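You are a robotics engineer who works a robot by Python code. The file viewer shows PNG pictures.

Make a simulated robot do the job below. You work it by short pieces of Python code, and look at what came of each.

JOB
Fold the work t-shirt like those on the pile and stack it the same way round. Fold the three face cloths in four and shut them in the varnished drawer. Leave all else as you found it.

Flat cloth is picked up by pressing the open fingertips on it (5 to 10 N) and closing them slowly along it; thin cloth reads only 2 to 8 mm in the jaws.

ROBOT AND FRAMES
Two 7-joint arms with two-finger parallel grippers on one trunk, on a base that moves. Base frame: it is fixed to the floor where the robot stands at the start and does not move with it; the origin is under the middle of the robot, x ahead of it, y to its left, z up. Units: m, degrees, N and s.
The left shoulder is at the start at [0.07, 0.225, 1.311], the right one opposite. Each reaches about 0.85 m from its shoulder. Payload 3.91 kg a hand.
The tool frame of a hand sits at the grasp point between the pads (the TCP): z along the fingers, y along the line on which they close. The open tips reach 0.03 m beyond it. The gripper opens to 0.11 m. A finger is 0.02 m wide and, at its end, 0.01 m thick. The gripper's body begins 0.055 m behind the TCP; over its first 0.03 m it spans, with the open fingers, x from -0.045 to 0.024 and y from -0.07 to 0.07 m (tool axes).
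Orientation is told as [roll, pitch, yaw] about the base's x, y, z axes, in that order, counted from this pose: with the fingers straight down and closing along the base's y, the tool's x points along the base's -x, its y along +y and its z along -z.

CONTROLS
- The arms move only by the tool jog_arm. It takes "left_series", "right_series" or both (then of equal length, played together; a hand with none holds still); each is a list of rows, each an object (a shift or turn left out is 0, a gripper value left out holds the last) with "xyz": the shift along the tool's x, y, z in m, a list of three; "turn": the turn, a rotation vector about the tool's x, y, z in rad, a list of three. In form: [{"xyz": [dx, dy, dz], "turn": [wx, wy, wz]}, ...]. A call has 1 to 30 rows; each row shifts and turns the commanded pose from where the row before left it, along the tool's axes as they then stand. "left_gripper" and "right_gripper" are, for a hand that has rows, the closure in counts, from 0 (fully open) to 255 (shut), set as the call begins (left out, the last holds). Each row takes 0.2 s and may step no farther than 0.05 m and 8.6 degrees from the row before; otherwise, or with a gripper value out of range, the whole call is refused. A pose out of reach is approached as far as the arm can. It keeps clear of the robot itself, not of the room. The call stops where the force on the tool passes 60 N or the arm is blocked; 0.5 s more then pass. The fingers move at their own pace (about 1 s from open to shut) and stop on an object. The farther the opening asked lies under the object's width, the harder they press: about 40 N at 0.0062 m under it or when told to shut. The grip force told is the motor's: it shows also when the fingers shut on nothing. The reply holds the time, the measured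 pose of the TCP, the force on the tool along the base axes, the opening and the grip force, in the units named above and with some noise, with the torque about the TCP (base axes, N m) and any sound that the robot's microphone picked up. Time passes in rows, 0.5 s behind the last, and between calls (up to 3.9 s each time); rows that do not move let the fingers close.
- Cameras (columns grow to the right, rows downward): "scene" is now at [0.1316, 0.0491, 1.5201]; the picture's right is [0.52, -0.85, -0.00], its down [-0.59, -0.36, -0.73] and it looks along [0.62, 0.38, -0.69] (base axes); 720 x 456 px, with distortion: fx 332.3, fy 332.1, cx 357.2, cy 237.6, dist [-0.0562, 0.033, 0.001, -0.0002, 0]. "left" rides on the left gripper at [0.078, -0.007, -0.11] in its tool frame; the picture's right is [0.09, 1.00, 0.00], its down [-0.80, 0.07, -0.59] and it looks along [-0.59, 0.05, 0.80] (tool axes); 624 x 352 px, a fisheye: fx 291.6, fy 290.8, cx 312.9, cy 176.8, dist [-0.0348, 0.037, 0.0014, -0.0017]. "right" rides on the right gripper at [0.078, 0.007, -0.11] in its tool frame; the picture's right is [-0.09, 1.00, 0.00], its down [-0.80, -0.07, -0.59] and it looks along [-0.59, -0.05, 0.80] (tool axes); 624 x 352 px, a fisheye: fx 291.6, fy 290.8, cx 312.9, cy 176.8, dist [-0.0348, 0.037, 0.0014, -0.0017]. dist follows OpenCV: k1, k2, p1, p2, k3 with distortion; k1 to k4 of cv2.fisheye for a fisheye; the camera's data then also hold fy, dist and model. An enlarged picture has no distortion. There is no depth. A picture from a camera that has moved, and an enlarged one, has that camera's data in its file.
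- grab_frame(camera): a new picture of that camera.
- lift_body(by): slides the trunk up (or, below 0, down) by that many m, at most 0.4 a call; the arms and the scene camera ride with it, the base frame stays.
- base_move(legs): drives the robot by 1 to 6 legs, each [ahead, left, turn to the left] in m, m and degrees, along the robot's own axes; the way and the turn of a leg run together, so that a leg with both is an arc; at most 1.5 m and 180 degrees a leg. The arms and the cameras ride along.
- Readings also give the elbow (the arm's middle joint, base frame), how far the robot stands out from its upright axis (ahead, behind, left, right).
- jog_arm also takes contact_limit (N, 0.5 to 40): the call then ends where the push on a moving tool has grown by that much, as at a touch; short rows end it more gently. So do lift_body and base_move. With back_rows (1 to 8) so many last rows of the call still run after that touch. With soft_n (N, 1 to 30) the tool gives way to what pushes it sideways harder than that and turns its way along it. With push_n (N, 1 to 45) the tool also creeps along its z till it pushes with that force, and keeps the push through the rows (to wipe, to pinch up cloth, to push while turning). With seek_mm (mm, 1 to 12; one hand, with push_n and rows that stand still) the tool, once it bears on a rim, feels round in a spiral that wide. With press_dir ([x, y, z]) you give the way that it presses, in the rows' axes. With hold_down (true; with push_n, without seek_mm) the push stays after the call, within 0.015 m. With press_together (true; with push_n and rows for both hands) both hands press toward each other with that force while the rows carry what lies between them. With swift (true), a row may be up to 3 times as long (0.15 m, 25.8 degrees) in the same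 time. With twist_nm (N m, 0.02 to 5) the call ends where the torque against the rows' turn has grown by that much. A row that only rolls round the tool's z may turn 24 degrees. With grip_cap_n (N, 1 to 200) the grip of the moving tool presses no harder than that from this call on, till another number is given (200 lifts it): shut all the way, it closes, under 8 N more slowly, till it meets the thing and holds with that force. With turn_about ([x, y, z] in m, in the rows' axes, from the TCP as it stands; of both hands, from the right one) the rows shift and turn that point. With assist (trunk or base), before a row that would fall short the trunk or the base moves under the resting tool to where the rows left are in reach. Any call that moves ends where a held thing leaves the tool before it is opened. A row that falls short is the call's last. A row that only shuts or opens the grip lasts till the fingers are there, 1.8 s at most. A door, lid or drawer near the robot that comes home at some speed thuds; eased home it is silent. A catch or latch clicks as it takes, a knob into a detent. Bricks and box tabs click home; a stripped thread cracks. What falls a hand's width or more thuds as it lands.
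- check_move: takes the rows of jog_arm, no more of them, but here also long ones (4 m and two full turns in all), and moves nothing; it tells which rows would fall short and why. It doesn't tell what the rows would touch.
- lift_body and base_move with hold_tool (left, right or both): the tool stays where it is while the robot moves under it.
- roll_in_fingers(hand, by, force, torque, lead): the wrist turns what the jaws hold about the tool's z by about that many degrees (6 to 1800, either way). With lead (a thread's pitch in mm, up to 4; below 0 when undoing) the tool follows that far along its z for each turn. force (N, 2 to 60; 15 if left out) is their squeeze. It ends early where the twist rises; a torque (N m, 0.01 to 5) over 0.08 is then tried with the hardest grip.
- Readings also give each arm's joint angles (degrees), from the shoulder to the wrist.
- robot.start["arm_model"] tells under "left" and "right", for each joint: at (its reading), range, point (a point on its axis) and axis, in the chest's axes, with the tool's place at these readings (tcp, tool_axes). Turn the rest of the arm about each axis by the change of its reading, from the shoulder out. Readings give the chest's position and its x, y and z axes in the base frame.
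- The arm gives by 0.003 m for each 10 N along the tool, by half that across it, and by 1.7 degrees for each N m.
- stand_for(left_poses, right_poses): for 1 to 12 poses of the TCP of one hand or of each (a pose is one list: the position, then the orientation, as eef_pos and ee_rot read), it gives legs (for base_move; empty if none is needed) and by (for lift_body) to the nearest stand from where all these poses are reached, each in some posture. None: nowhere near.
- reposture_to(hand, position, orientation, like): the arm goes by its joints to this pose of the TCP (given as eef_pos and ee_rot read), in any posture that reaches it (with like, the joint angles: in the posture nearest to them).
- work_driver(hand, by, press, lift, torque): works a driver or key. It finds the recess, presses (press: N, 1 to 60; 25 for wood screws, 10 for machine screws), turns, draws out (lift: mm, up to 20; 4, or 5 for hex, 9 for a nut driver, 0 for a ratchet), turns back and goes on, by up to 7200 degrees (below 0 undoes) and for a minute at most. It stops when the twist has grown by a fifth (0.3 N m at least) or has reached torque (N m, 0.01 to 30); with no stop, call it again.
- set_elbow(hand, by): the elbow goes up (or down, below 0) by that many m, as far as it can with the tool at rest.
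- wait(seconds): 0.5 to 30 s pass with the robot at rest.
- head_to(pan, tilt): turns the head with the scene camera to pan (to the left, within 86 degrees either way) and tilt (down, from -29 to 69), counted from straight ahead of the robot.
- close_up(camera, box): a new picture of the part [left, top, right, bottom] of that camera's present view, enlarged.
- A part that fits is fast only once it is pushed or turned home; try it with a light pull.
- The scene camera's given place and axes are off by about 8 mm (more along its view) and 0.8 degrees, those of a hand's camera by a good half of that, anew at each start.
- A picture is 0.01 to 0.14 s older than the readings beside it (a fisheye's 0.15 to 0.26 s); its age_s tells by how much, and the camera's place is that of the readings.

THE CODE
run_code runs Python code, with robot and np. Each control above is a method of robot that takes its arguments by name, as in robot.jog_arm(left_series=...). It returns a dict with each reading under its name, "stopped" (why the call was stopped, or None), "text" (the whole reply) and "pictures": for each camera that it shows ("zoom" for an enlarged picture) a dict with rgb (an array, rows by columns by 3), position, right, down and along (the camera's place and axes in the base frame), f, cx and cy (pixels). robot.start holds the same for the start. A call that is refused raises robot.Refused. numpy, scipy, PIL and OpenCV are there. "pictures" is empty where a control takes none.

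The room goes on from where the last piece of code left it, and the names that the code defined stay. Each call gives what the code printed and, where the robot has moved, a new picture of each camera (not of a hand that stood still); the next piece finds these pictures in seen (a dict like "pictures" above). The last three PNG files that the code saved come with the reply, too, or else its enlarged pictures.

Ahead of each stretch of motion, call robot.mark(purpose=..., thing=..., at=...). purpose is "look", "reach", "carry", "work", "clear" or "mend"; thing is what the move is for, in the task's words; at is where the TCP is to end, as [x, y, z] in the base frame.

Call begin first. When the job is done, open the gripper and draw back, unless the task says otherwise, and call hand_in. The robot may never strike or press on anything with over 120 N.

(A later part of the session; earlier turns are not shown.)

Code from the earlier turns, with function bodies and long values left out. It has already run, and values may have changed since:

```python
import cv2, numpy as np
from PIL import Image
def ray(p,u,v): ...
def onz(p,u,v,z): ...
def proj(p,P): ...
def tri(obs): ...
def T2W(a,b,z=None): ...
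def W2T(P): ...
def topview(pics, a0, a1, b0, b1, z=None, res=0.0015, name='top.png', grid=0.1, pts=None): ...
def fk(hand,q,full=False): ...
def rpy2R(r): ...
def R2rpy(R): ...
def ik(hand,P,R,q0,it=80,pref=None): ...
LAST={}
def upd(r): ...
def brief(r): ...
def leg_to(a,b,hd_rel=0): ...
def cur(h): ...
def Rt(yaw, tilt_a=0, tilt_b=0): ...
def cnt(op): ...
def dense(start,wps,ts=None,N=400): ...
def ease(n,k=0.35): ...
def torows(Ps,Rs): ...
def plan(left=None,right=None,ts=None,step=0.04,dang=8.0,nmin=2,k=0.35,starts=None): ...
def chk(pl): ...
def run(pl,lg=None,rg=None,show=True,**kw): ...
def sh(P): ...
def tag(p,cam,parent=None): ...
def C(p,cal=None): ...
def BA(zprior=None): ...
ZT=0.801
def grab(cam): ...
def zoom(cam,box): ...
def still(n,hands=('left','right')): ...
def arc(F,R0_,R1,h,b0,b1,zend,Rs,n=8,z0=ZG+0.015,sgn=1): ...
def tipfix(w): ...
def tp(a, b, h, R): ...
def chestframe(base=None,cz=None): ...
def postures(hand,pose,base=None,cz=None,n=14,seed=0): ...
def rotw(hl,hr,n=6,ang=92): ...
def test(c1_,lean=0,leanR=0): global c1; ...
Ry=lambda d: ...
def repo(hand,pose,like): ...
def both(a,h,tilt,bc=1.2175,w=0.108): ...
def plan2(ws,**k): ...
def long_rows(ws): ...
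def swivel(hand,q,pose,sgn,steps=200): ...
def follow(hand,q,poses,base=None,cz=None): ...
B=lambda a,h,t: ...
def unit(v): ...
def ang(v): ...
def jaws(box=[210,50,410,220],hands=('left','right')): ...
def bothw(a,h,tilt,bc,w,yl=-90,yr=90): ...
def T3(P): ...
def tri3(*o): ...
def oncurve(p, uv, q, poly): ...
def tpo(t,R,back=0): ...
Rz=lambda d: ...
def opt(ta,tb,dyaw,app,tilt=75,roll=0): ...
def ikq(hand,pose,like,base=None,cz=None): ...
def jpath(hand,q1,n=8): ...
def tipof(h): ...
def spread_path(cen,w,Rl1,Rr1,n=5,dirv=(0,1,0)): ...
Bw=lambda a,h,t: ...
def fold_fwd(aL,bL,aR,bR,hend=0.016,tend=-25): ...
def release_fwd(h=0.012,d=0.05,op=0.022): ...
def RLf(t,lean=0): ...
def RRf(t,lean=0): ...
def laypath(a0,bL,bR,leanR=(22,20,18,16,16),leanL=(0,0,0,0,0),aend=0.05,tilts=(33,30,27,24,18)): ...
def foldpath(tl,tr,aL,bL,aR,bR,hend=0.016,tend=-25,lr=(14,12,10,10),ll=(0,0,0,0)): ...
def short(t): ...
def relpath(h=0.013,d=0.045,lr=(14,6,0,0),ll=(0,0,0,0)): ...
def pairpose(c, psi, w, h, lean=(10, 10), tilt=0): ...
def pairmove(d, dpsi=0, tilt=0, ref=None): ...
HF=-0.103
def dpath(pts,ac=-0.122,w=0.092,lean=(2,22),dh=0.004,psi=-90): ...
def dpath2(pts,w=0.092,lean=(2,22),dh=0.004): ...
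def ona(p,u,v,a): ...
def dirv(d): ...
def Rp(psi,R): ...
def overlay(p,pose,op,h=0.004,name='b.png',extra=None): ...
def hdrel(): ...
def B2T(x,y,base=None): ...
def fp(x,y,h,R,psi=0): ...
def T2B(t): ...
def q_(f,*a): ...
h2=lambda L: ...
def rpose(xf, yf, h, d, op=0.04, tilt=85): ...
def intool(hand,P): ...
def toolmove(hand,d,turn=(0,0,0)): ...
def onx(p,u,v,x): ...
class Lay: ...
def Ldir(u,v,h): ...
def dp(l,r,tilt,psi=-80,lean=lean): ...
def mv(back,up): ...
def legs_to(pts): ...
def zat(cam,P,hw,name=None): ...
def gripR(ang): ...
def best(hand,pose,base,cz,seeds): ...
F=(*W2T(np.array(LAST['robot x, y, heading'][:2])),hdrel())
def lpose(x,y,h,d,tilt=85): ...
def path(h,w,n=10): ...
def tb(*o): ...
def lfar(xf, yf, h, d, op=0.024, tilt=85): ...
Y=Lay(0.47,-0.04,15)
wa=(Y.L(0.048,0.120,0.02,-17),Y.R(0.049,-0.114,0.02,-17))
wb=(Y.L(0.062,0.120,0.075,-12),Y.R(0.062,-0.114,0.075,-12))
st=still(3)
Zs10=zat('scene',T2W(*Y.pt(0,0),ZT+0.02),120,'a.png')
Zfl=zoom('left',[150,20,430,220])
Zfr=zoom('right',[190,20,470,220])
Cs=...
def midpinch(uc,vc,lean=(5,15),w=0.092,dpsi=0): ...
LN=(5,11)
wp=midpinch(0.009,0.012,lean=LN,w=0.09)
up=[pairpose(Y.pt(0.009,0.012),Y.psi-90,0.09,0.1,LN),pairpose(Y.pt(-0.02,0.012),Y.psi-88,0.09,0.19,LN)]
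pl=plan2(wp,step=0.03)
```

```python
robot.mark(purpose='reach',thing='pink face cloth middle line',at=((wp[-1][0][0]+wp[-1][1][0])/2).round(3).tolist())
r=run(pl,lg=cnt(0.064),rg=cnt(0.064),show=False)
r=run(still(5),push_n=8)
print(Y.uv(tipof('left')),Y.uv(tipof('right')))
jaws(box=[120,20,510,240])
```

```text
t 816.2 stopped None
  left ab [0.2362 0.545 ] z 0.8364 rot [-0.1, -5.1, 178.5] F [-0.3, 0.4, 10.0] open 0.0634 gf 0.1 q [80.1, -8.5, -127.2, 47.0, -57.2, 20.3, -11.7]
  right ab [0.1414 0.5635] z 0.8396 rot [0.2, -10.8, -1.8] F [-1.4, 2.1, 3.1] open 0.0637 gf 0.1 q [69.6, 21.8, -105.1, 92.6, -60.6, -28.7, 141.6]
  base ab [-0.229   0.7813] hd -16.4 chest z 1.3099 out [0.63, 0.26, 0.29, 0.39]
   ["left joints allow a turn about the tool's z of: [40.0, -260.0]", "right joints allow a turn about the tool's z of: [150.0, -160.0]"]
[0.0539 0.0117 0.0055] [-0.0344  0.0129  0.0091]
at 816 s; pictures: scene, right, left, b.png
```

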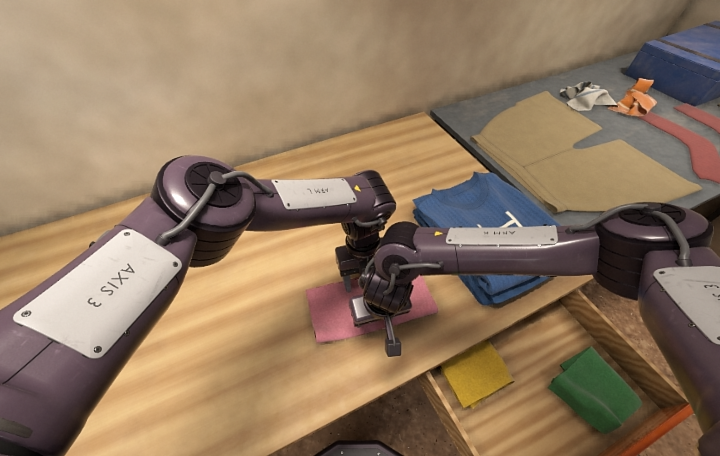

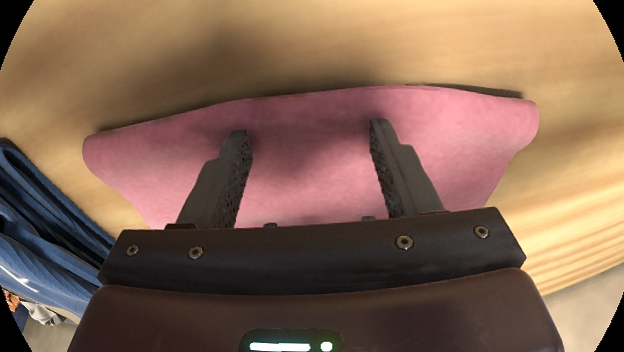

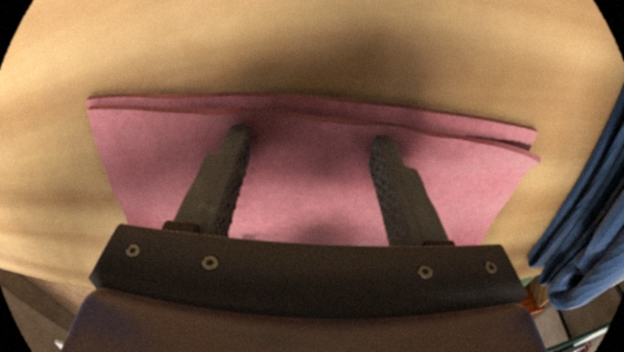

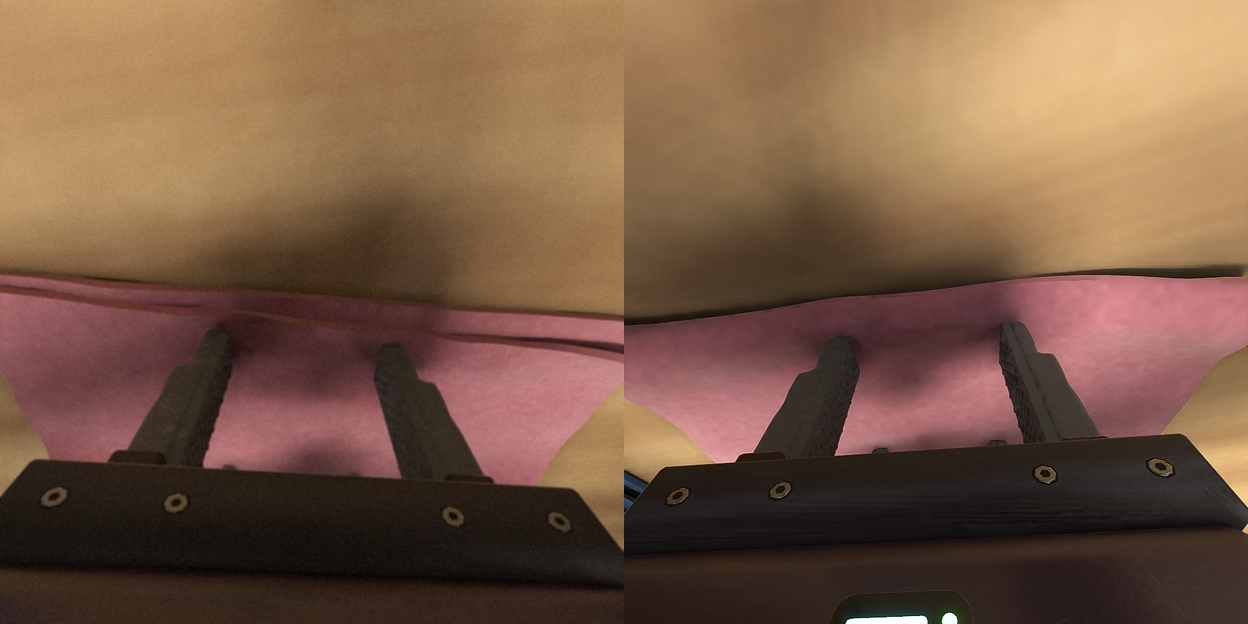

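```python
r=run(still(3),push_n=8,show=False);print(LAST['left_ft_force'],LAST['right_ft_force'],Y.uv(tipof('left')),Y.uv(tipof('right')))
robot.mark(purpose='work',thing='pink face cloth middle line',at=((wp[-1][0][0]+wp[-1][1][0])/2).round(3).tolist())
r=run(still(14),lg=255,rg=255,push_n=8,grip_cap_n=7)
jaws(box=[190,30,430,240])
```

```text
[1.1, -1.1, 6.6] [-2.2, 1.1, 5.3] [0.0536 0.0118 0.0058] [-0.0335  0.0127  0.0072]
t 824.1 stopped None
  left ab [0.2352 0.5448] z 0.8367 rot [0.0, -4.9, 178.6] F [-0.4, -1.0, 8.1] open 0.0168 gf 4.8 q [80.1, -8.3, -126.8, 47.5, -57.3, 19.7, -11.5]
  right ab [0.1436 0.564 ] z 0.8377 rot [0.4, -11.3, -1.9] F [0.9, 1.9, 8.1] open 0.0185 gf 5.4 q [69.1, 21.9, -104.9, 92.3, -59.8, -29.2, 140.9]
  base ab [-0.229   0.7813] hd -16.4 chest z 1.3098 out [0.63, 0.26, 0.29, 0.39]
   ["left joints allow a turn about the tool's z of: [40.0, -170.0]", "right joints allow a turn about the tool's z of: [150.0, -160.0]"]
at 824 s; pictures: scene, right, left, b.png
```

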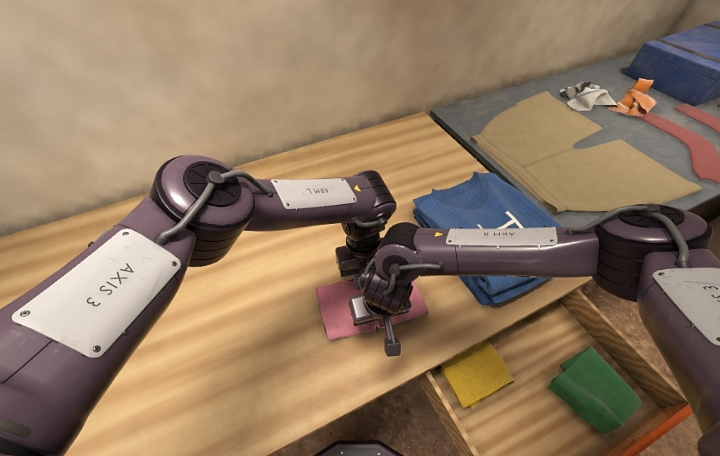

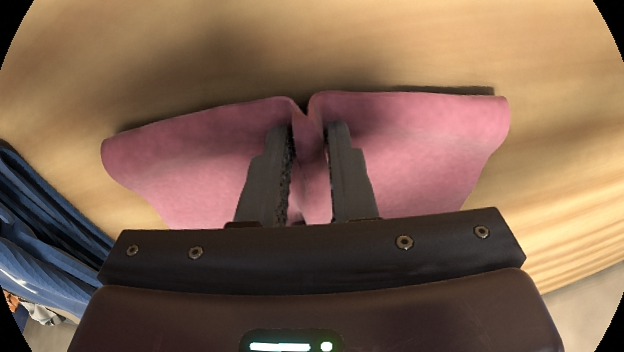

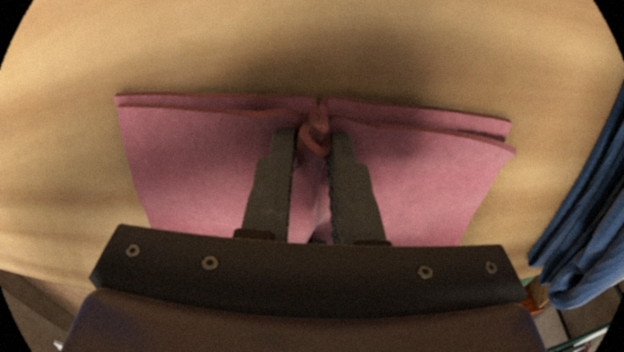

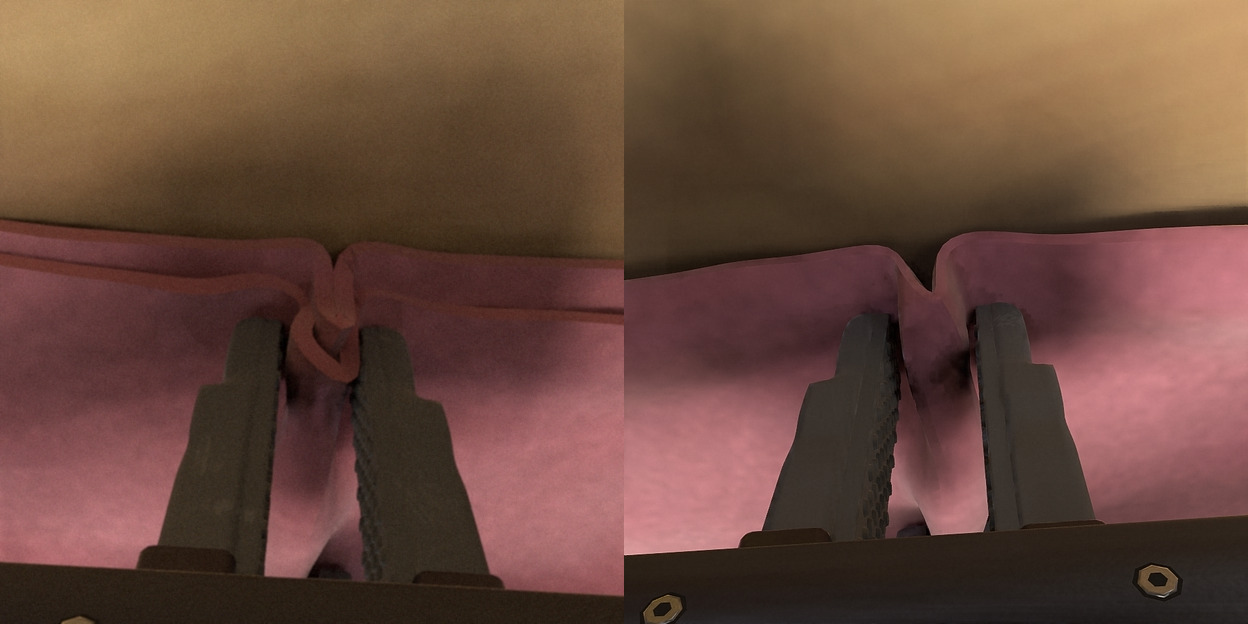

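```python
u1=pairmove((0,0,0.09));u2=pairmove((-0.02,0.005,0.185),dpsi=3)
robot.mark(purpose='carry',thing='pink face cloth',at=((u2[0][0]+u2[1][0])/2).round(3).tolist())
pl=plan2([u1,u2],step=0.02);st=still(3);pl={k:st[k]+pl[k] for k in pl};chk(pl)
r=run(pl,lg=255,rg=255,grip_cap_n=14)
jaws(box=[190,0,430,220])
Zs11=zat('scene',T2W(*Y.pt(0,0),ZT+0.12),90,'a.png')
```

```text
16 rows: every row is in reach
t 828.4 stopped None
  left ab [0.2158 0.5525] z 1.018 rot [-0.1, -5.1, -178.5] F [2.1, -1.0, -3.3] open 0.0096 gf 13.4 q [100.9, 4.0, -111.7, 75.3, -72.4, 20.6, -0.2]
  right ab [0.1229 0.5658] z 1.0184 rot [0.0, -10.7, 1.6] F [-0.8, 0.5, -0.7] open 0.0106 gf 12.6 q [98.4, 25.4, -104.6, 116.0, -73.6, -8.3, 161.6]
  base ab [-0.229   0.7813] hd -16.4 chest z 1.3097 out [0.61, 0.26, 0.3, 0.4]
   ["left joints allow a turn about the tool's z of: [170.0, -160.0]", "right joints allow a turn about the tool's z of: [10.0, -160.0]"]
at 830 s; pictures: scene, right, left, b.png, a.png
```

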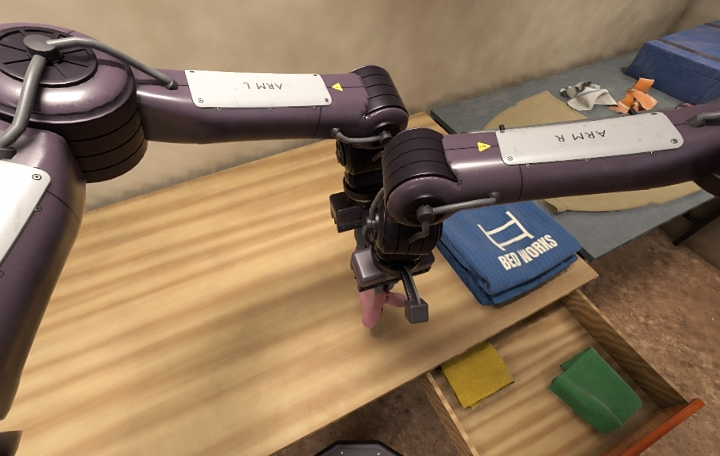

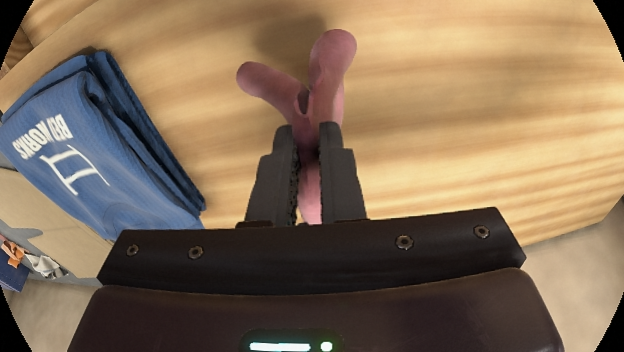

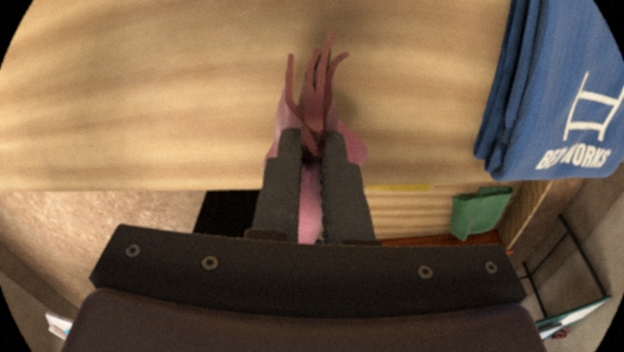

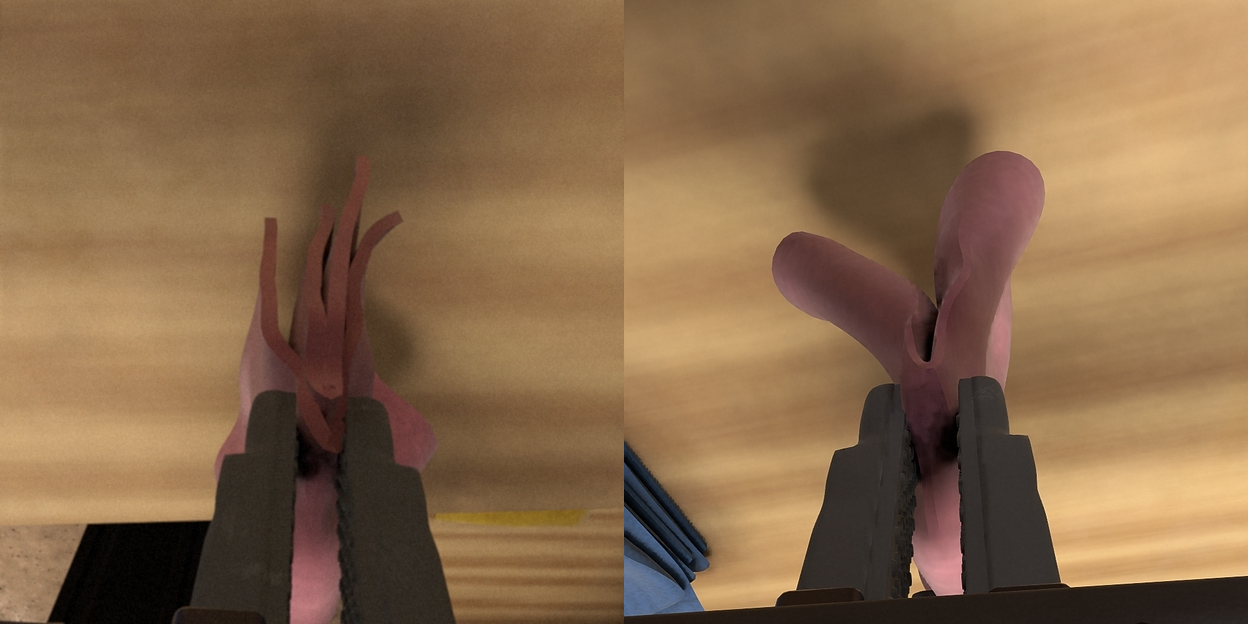

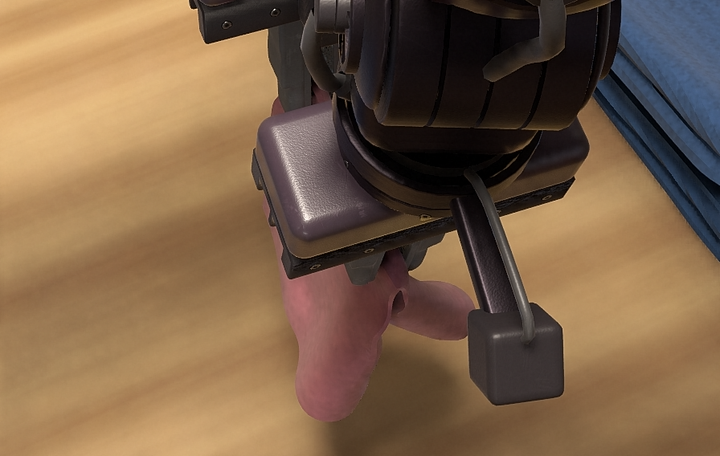

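```python
Zr11=zoom('right',[190,0,430,220]);Zl11=zoom('left',[190,0,430,220])
tr_=Y.uv(tipof('right'));print('tips',Y.uv(tipof('left')),tr_)
for nm,o in[('lead',[(Zr11,165,262),(Zs11,468,312)]),('trail',[(Zr11,378,170),(Zs11,326,405)])]:
    P_,e_=tri(o);print(nm,Y.uv(T3(P_))-tr_,e_)
P_,e_=tri([(Zr11,155,255),(Zl11,432,440)]);print(Y.uv(T3(P_))-tr_,e_)
P_,e_=tri([(Zr11,412,180),(Zl11,216,465)]);print(Y.uv(T3(P_))-tr_,e_)
```

```text
tips [0.0325 0.0153 0.1871] [-0.053   0.0119  0.1879]
lead [ 0.0441 -0.0786 -0.1795] [0.0007727266356713708, 0.0007727266356713682]
trail [-0.0162  0.0253 -0.114 ] [0.0027891826089231748, 0.0027891826089231704]
[ 0.0073 -0.0622 -0.1104] [0.00036800994887919395, 0.00036800994887922674]
[-0.0185  0.038  -0.1047] [0.0019118436095913222, 0.0019118436095916535]
at 830 s; pictures: 1483_zoom.png, 1485_zoom.png
```

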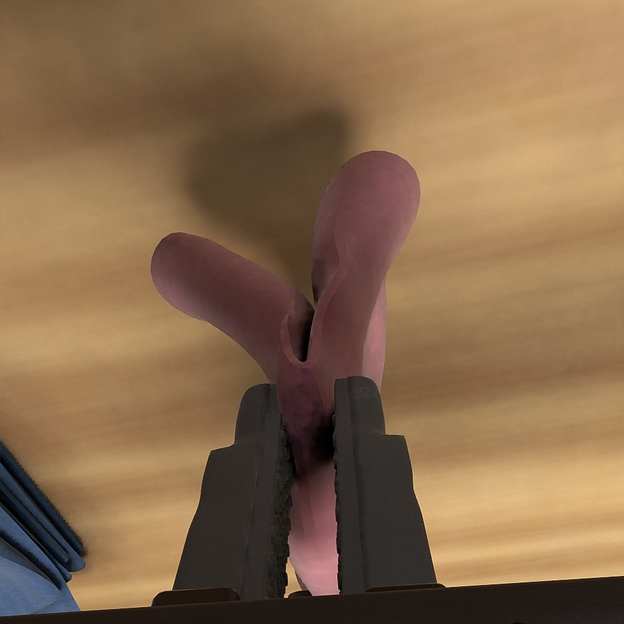

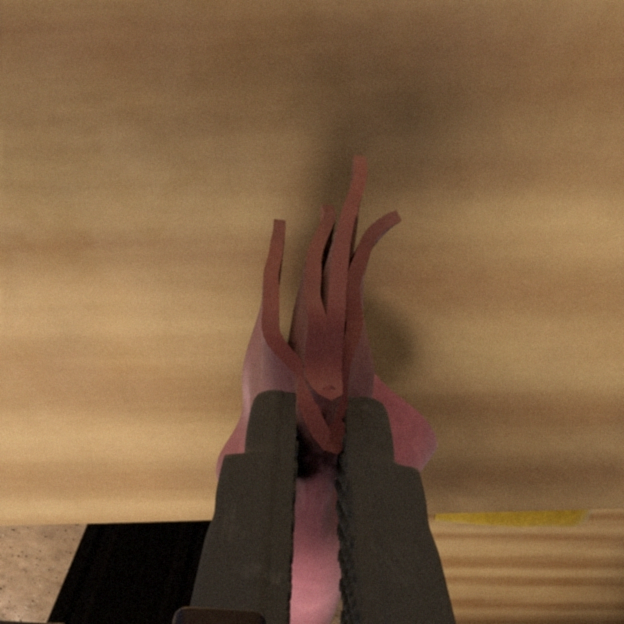

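```python
print(np.linalg.norm(tipof('left')-tipof('right')))
GP=dict(w=0.086,lean=LN,dh=0.001)
aC=-0.182
comb=[(aC,0.565,0.16,-6,-86),(aC,0.535,0.125,-8,-87),(aC,0.49,0.113,-12,-88),(aC,0.44,0.092,-17,-88),(aC,0.395,0.058,-22,-88),(aC,0.345,0.028,-25,-88)]
wc=dpath2(comb,**GP)
for base,cz in[((-0.23,0.77,-82),1.31),((-0.23,0.77,-82),1.25),((-0.23,0.80,-75),1.27),((-0.22,0.79,-70),1.27),((-0.22,0.79,-70),1.31)]:
    print(base,cz)
    for i in(0,2,5):
        print('   ',i,best('left',wc[i][0],base,cz,[[90,20,-115,100,-65,-5,70]]),best('right',wc[i][1],base,cz,[[85,35,-110,110,-60,-5,70]]))
```

```text
0.0855774544805589
(-0.23, 0.77, -82) 1.31
    0 (18, array([  74.,   28., -114.,  126.,  -66.,  -24.,   90.])) (18, array([  67.,   29., -109.,  126.,  -63.,  -29.,   94.]))
    2 (20, array([  71.,   24., -112.,  103.,  -64.,  -10.,   71.])) (25, array([  65.,   31., -106.,  107.,  -59.,  -15.,   77.]))
    5 (2, array([  65.,  -14., -145.,   26.,  -55.,   49.,   52.])) (22, array([  63.,    5., -113.,   41.,  -62.,   25.,   48.]))
(-0.23, 0.77, -82) 1.25
    0 (9, array([  87.,   27., -114.,  135.,  -67.,  -14.,  101.])) (10, array([  81.,   26., -109.,  134.,  -66.,  -20.,  107.]))
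    2 (18, array([  81.,   26., -112.,  113.,  -66.,   -4.,   79.])) (21, array([  74.,   32., -106.,  116.,  -63.,  -10.,   87.]))
    5 (13, array([  72.,   -5., -122.,   41.,  -71.,   31.,   44.])) (19, array([  70.,   14., -111.,   59.,  -65.,   23.,   56.]))
(-0.23, 0.8, -75) 1.27
    0 (18, array([  85.,   20., -113.,  123.,  -66.,  -11.,   90.])) (11, array([  75.,   38., -108.,  133.,  -65.,  -23.,  101.]))
    2 (18, array([  80.,   14., -113.,   98.,  -66.,    0.,   71.])) (23, array([  70.,   41., -105.,  115.,  -61.,  -11.,   82.]))
    5 (-1, None) (21, array([  68.,   19., -110.,   55.,  -63.,   24.,   53.]))
(-0.22, 0.79, -70) 1.27
    0 (18, array([  86.,   12., -113.,  121.,  -66.,   -9.,   90.])) (6, array([  71.,   45., -107.,  138.,  -65.,  -28.,  102.]))
    2 (18, array([  80.,    7., -113.,   95.,  -66.,    1.,   70.])) (23, array([  67.,   50., -104.,  121.,  -59.,  -15.,   82.]))
    5 (-1, None) (23, array([  67.,   31., -107.,   67.,  -61.,   20.,   56.]))
(-0.22, 0.79, -70) 1.31
    0 (18, array([  78.,   13., -114.,  115.,  -66.,  -15.,   84.])) (12, array([  62.,   46., -107.,  132.,  -60.,  -33.,   92.]))
    2 (18, array([  73.,    6., -113.,   89.,  -66.,   -3.,   65.])) (29, array([  61.,   48., -104.,  114.,  -55.,  -17.,   77.]))
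    5 (-1, None) (25, array([  62.,   26., -108.,   57.,  -59.,   21.,   52.]))
at 830 s; pictures: none, as the robot has not moved
```

```python
wq=[pairpose(B2T(0.40,0.0,F),F[2]-42,0.086,0.19,LN,-2),pairpose(B2T(0.31,0.04,F),F[2]-8,0.086,0.18,LN,-6)]
pl=plan2(wq,step=0.03,dang=7);chk(pl)
print(follow('left',LAST['left_joint angles'],[w[0] for w in wq]));print(follow('right',LAST['right_joint angles'],[w[1] for w in wq]))
```

```text
13 rows: every row is in reach
(array([  92.8572,   36.3727, -100.8937,  125.9353,  -77.0516,    3.0809,
         81.4991]), np.float64(1.6653345369377348e-16), np.float64(2.916481664260359e-14))
(array([  97.7318,   25.3807, -106.2596,  125.1115,  -63.3035,    0.9129,
        106.8394]), np.float64(1.8177385842962546e-16), np.float64(2.9314533308398533e-14))
at 830 s; pictures: scene
```

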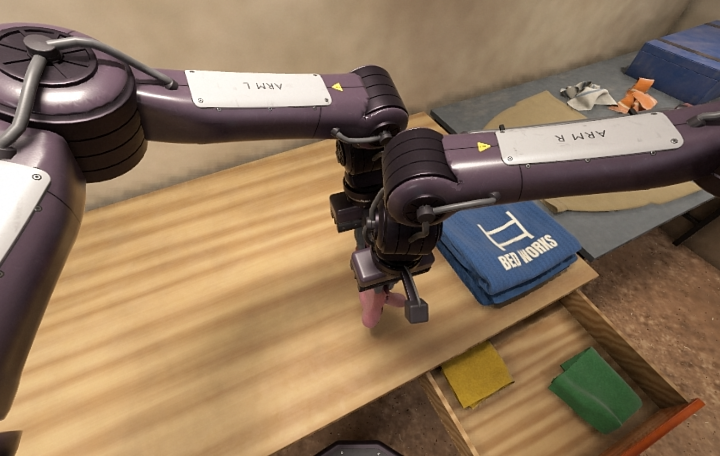

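```python
robot.mark(purpose='carry',thing='pink face cloth',at=((wc[-1][0][0]+wc[-1][1][0])/2).round(3).tolist())
r=run(pl,show=False)
upd(robot.base_move(legs=legs_to([(-0.23,0.765,-84)])))
brief(robot.lift_body(by=-0.05))
print(tipof('left'),tipof('right'))
jaws(box=[190,0,430,220])
Sd=grab('scene');topview([Sd],-0.35,0.1,0.03,0.6,z=ZT+HF+0.075,res=0.001,grid=0.05,name='a.png');
```

```text
t 838.4 stopped None
  left ab [-0.1157  0.4564] z 0.9612 rot [-6.1, -5.2, -172.8] F [-2.2, -0.8, -0.1] open 0.0092 gf 12.5 q [100.0, 34.7, -107.8, 127.1, -71.0, 5.8, 83.6]
  right ab [-0.2085  0.4598] z 0.9608 rot [6.1, -11.4, 5.4] F [0.5, 1.8, -0.7] open 0.0102 gf 11.5 q [97.3, 26.3, -105.5, 125.9, -63.5, 0.4, 107.0]
  base ab [-0.2321  0.7684] hd -75.5 chest z 1.2586 out [0.41, 0.26, 0.45, 0.41]
[-0.1183  0.4596  0.1305] [-0.2024  0.4626  0.1306]
at 839 s; pictures: scene, right, left, b.png, a.png
```

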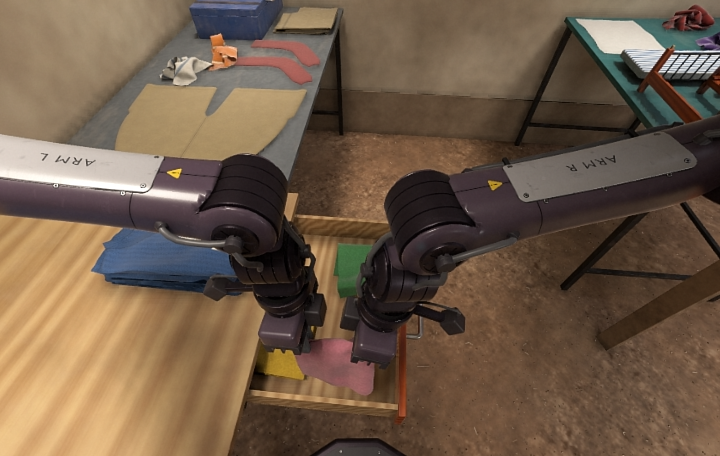

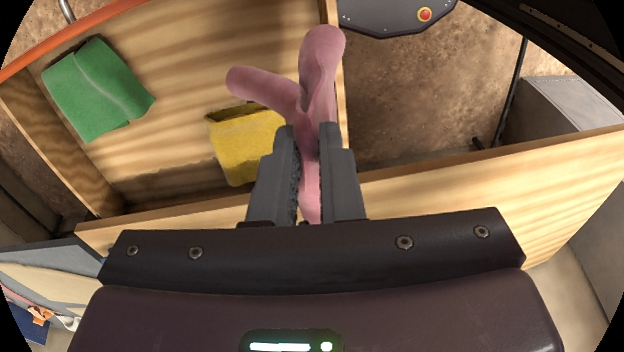

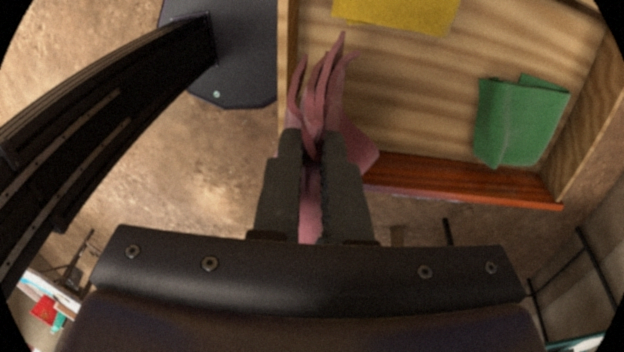

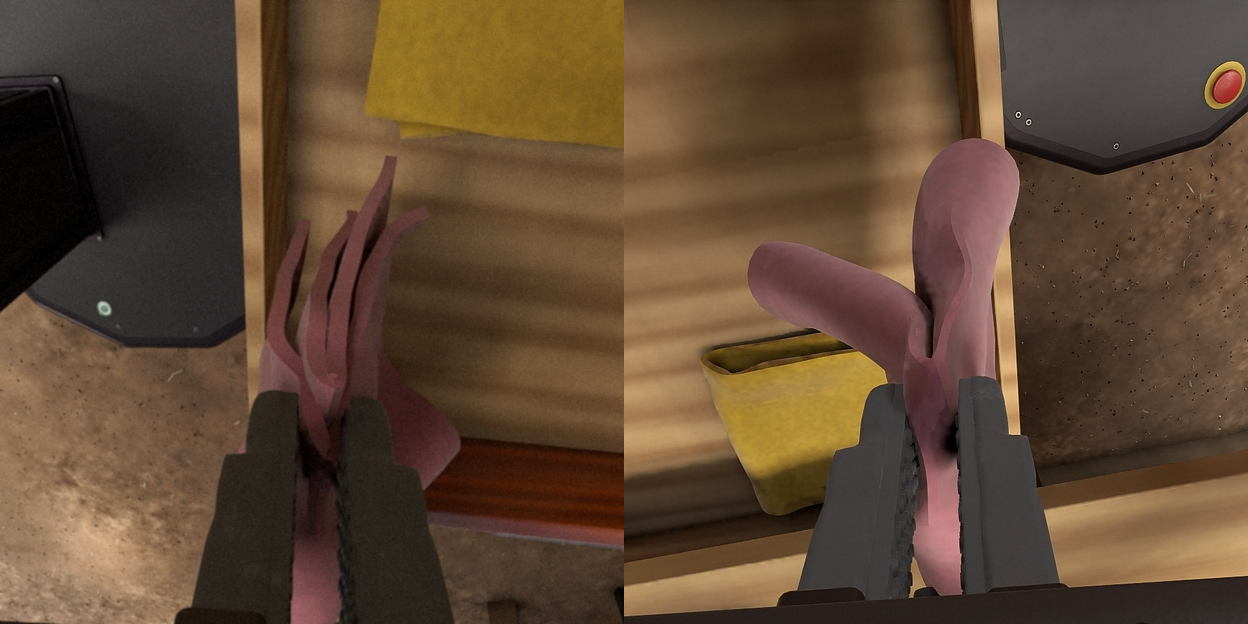

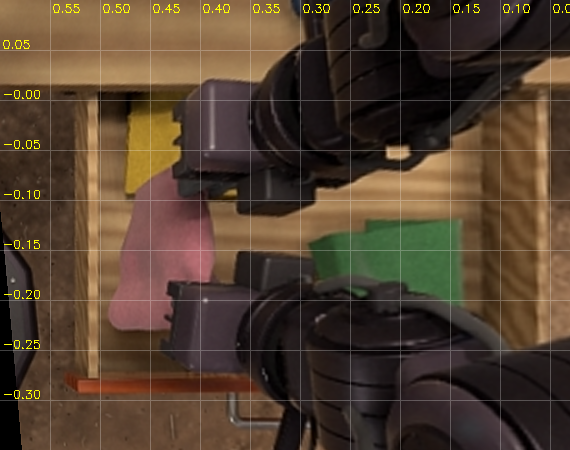

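```python
GP=dict(w=0.085,lean=LN,dh=0.001)
aC=-0.184
c1=dpath2([(aC+0.008,0.535,0.222,-18,-90),(aC,0.575,0.19,-25,-89),(aC,0.572,0.15,-26,-88)],**GP)
c2=dpath2([(aC,0.53,0.125,-26,-88),(aC,0.485,0.113,-26,-88),(aC,0.44,0.092,-26,-88),(aC,0.395,0.058,-26,-88),(aC,0.345,0.03,-26,-88)],**GP)
print(short(robot.check_move(**long_rows(c1+c2))['text']))
pl=plan2(c1,step=0.025);chk(pl)
```

```text
every row is in reach
10 rows: every row is in reach
at 839 s; pictures: scene
```

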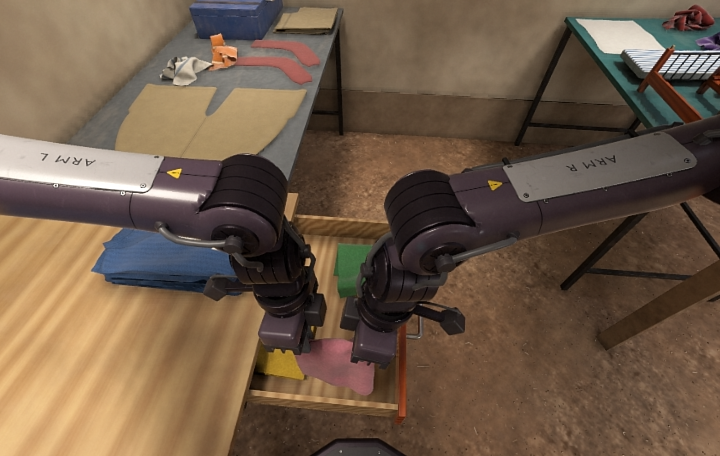

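```python
r=run(plan2(c1[:2],step=0.025))
Zr12=zoom('right',[150,0,430,240]);Zl12=zoom('left',[190,0,470,240])
Image.fromarray(np.hstack([Zl12['rgb'],Zr12['rgb']])).save('b.png')
print(tipof('left')-[0,0,HF],tipof('right')-[0,0,HF])
```

```text
t 841.4 stopped None
  left ab [-0.1394  0.5629] z 0.9143 rot [-25.0, -4.6, -168.2] F [-0.8, -1.6, 0.1] open 0.0092 gf 11.8 q [88.5, 29.7, -111.0, 128.1, -67.5, 10.2, 92.5]
  right ab [-0.2334  0.5605] z 0.9144 rot [25.3, -10.1, 5.4] F [1.5, 0.1, -2.9] open 0.0092 gf 18.8 q [86.4, 29.1, -110.6, 128.8, -58.0, 5.4, 103.3]
  base ab [-0.2321  0.7684] hd -75.5 chest z 1.2578 out [0.41, 0.26, 0.43, 0.42]
   ["left joints allow a turn about the tool's z of: [170.0, -80.0]", "right joints allow a turn about the tool's z of: [70.0, -160.0]"]
[-0.1422  0.5754  0.1892] [-0.2278  0.573   0.1897]
at 842 s; pictures: scene, right, left, b.png
```

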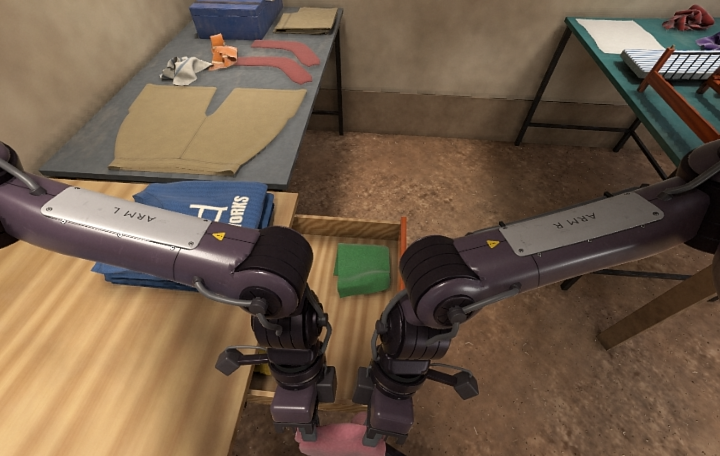

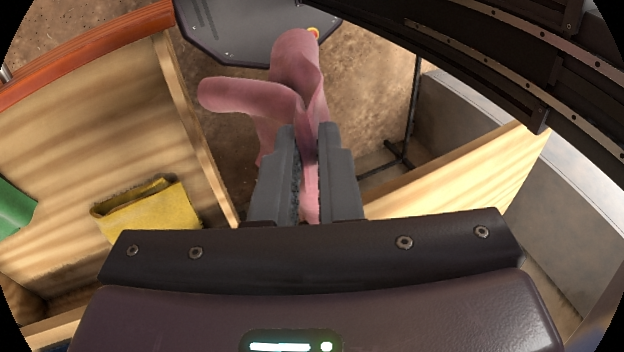

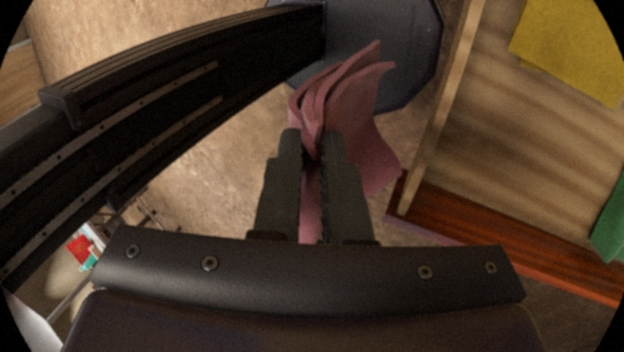

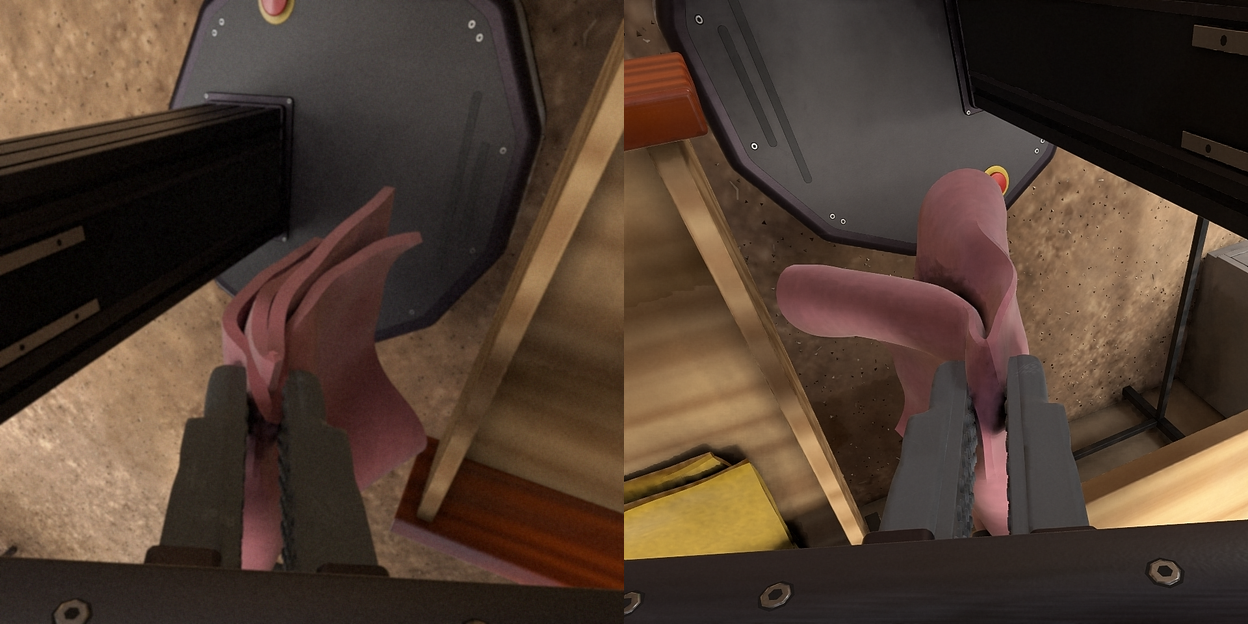

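```python
c3=dpath2([(aC,0.583,0.165,-26,-88),(aC,0.57,0.138,-26,-88),(aC,0.53,0.123,-26,-88),(aC,0.485,0.112,-26,-88),(aC,0.44,0.09,-26,-88),(aC,0.395,0.057,-26,-88),(aC,0.36,0.038,-26,-88)],**GP)
pl=plan2(c3,step=0.02);chk(pl)
robot.mark(purpose='carry',thing='pink face cloth',at=((c3[-1][0][0]+c3[-1][1][0])/2).round(3).tolist())
r=run(pl)
Zr13=zoom('right',[230,0,560,240]);Zl13=zoom('left',[60,0,390,240])
Image.fromarray(np.hstack([Zl13['rgb'],Zr13['rgb']])).save('b.png')
Zs13=zat('scene',T2W(aC,0.42,ZT+HF),80,'a.png')
```

```text
20 rows: every row is in reach
t 846.8 stopped None
  left ab [-0.1376  0.3482] z 0.7621 rot [-26.0, -4.3, -166.7] F [-1.5, -0.9, 0.3] open 0.0092 gf 11.7 q [76.2, 3.3, -124.2, 57.2, -64.2, 29.7, 54.3]
  right ab [-0.2324  0.346 ] z 0.7628 rot [26.6, -9.9, 6.1] F [-0.5, 1.5, -3.7] open 0.0092 gf 18.5 q [76.7, 10.8, -122.7, 65.9, -54.3, 29.2, 65.2]
  base ab [-0.2321  0.7684] hd -75.5 chest z 1.2587 out [0.57, 0.26, 0.31, 0.35]
   ["left joints allow a turn about the tool's z of: [240.0, -130.0]", "right joints allow a turn about the tool's z of: [130.0, -160.0]"]
at 847 s; pictures: scene, right, left, b.png, a.png
```

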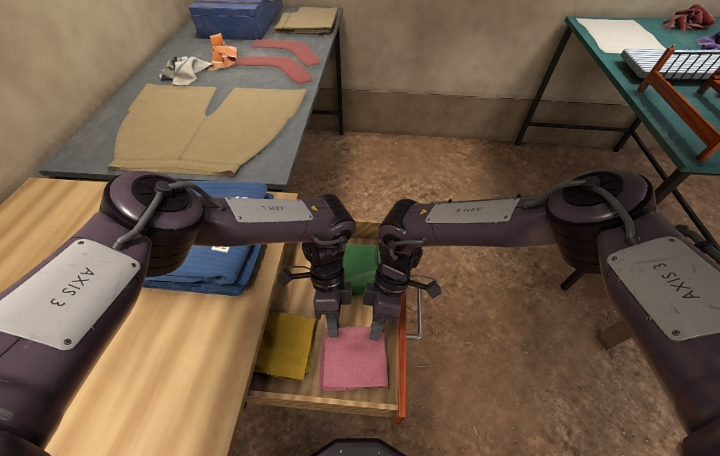

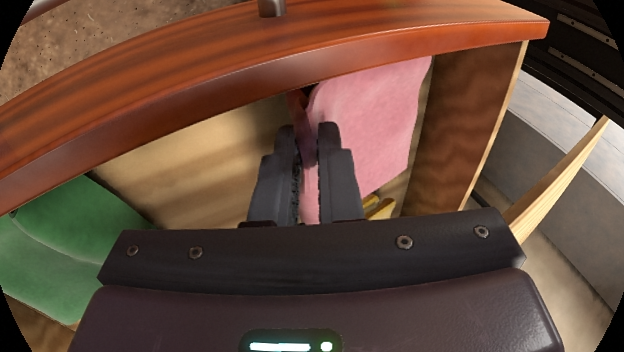

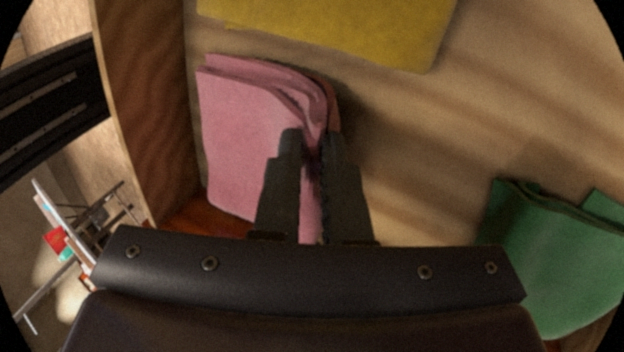

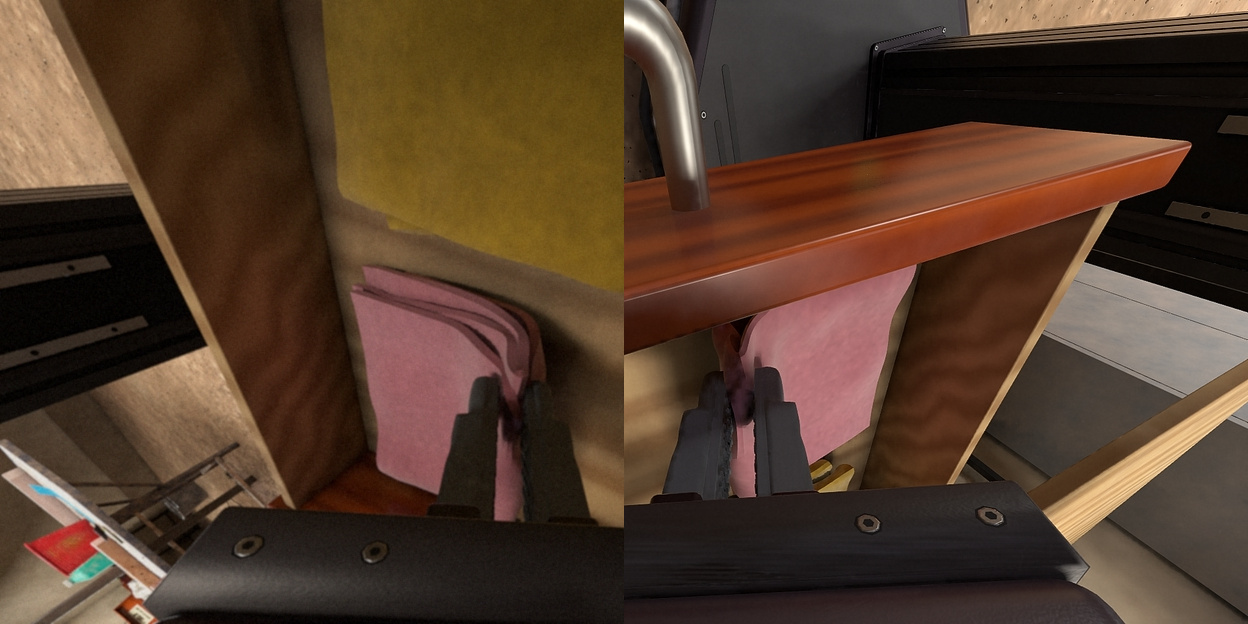

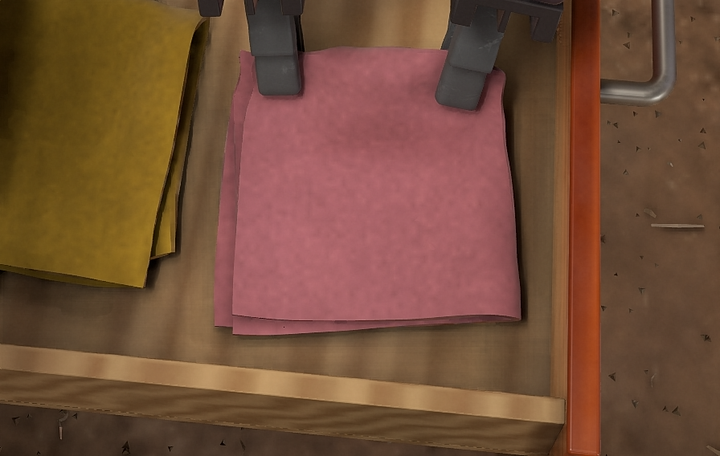

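```python
c4=dpath2([(aC,0.343,0.031,-27,-88)],**GP)
r=run(plan2(c4,step=0.012),show=False)
c5=dpath2([(aC,0.333,0.045,-27,-88),(aC,0.318,0.085,-22,-88)],**GP)
robot.mark(purpose='clear',thing='pink face cloth',at=((c5[-1][0][0]+c5[-1][1][0])/2).round(3).tolist())
pl=plan2(c5,step=0.015);st=still(4);pl={k:st[k]+pl[k] for k in pl}
r=run(pl,lg=cnt(0.055),rg=cnt(0.055))
Zr14=zoom('right',[230,0,560,240]);Zl14=zoom('left',[60,0,390,240])
Image.fromarray(np.hstack([Zl14['rgb'],Zr14['rgb']])).save('b.png')
Zs14=zat('scene',T2W(aC,0.40,ZT+HF),80,'a.png')
```

```text
t 851.5 stopped None
  left ab [-0.138   0.3088] z 0.8113 rot [-22.1, -4.7, -167.1] F [-0.5, -1.4, -0.9] open 0.0545 gf 0.0 q [83.0, 3.9, -123.3, 59.2, -65.6, 31.1, 54.8]
  right ab [-0.2314  0.305 ] z 0.8111 rot [22.6, -10.1, 6.7] F [0.2, -0.1, -2.7] open 0.0545 gf 0.0 q [83.6, 11.7, -122.1, 67.8, -56.2, 30.5, 65.7]
  base ab [-0.2321  0.7684] hd -75.5 chest z 1.2591 out [0.6, 0.26, 0.31, 0.35]
   ["left joints allow a turn about the tool's z of: [170.0, -130.0]", "right joints allow a turn about the tool's z of: [120.0, -160.0]"]
at 851 s; pictures: scene, right, left, b.png, a.png
```

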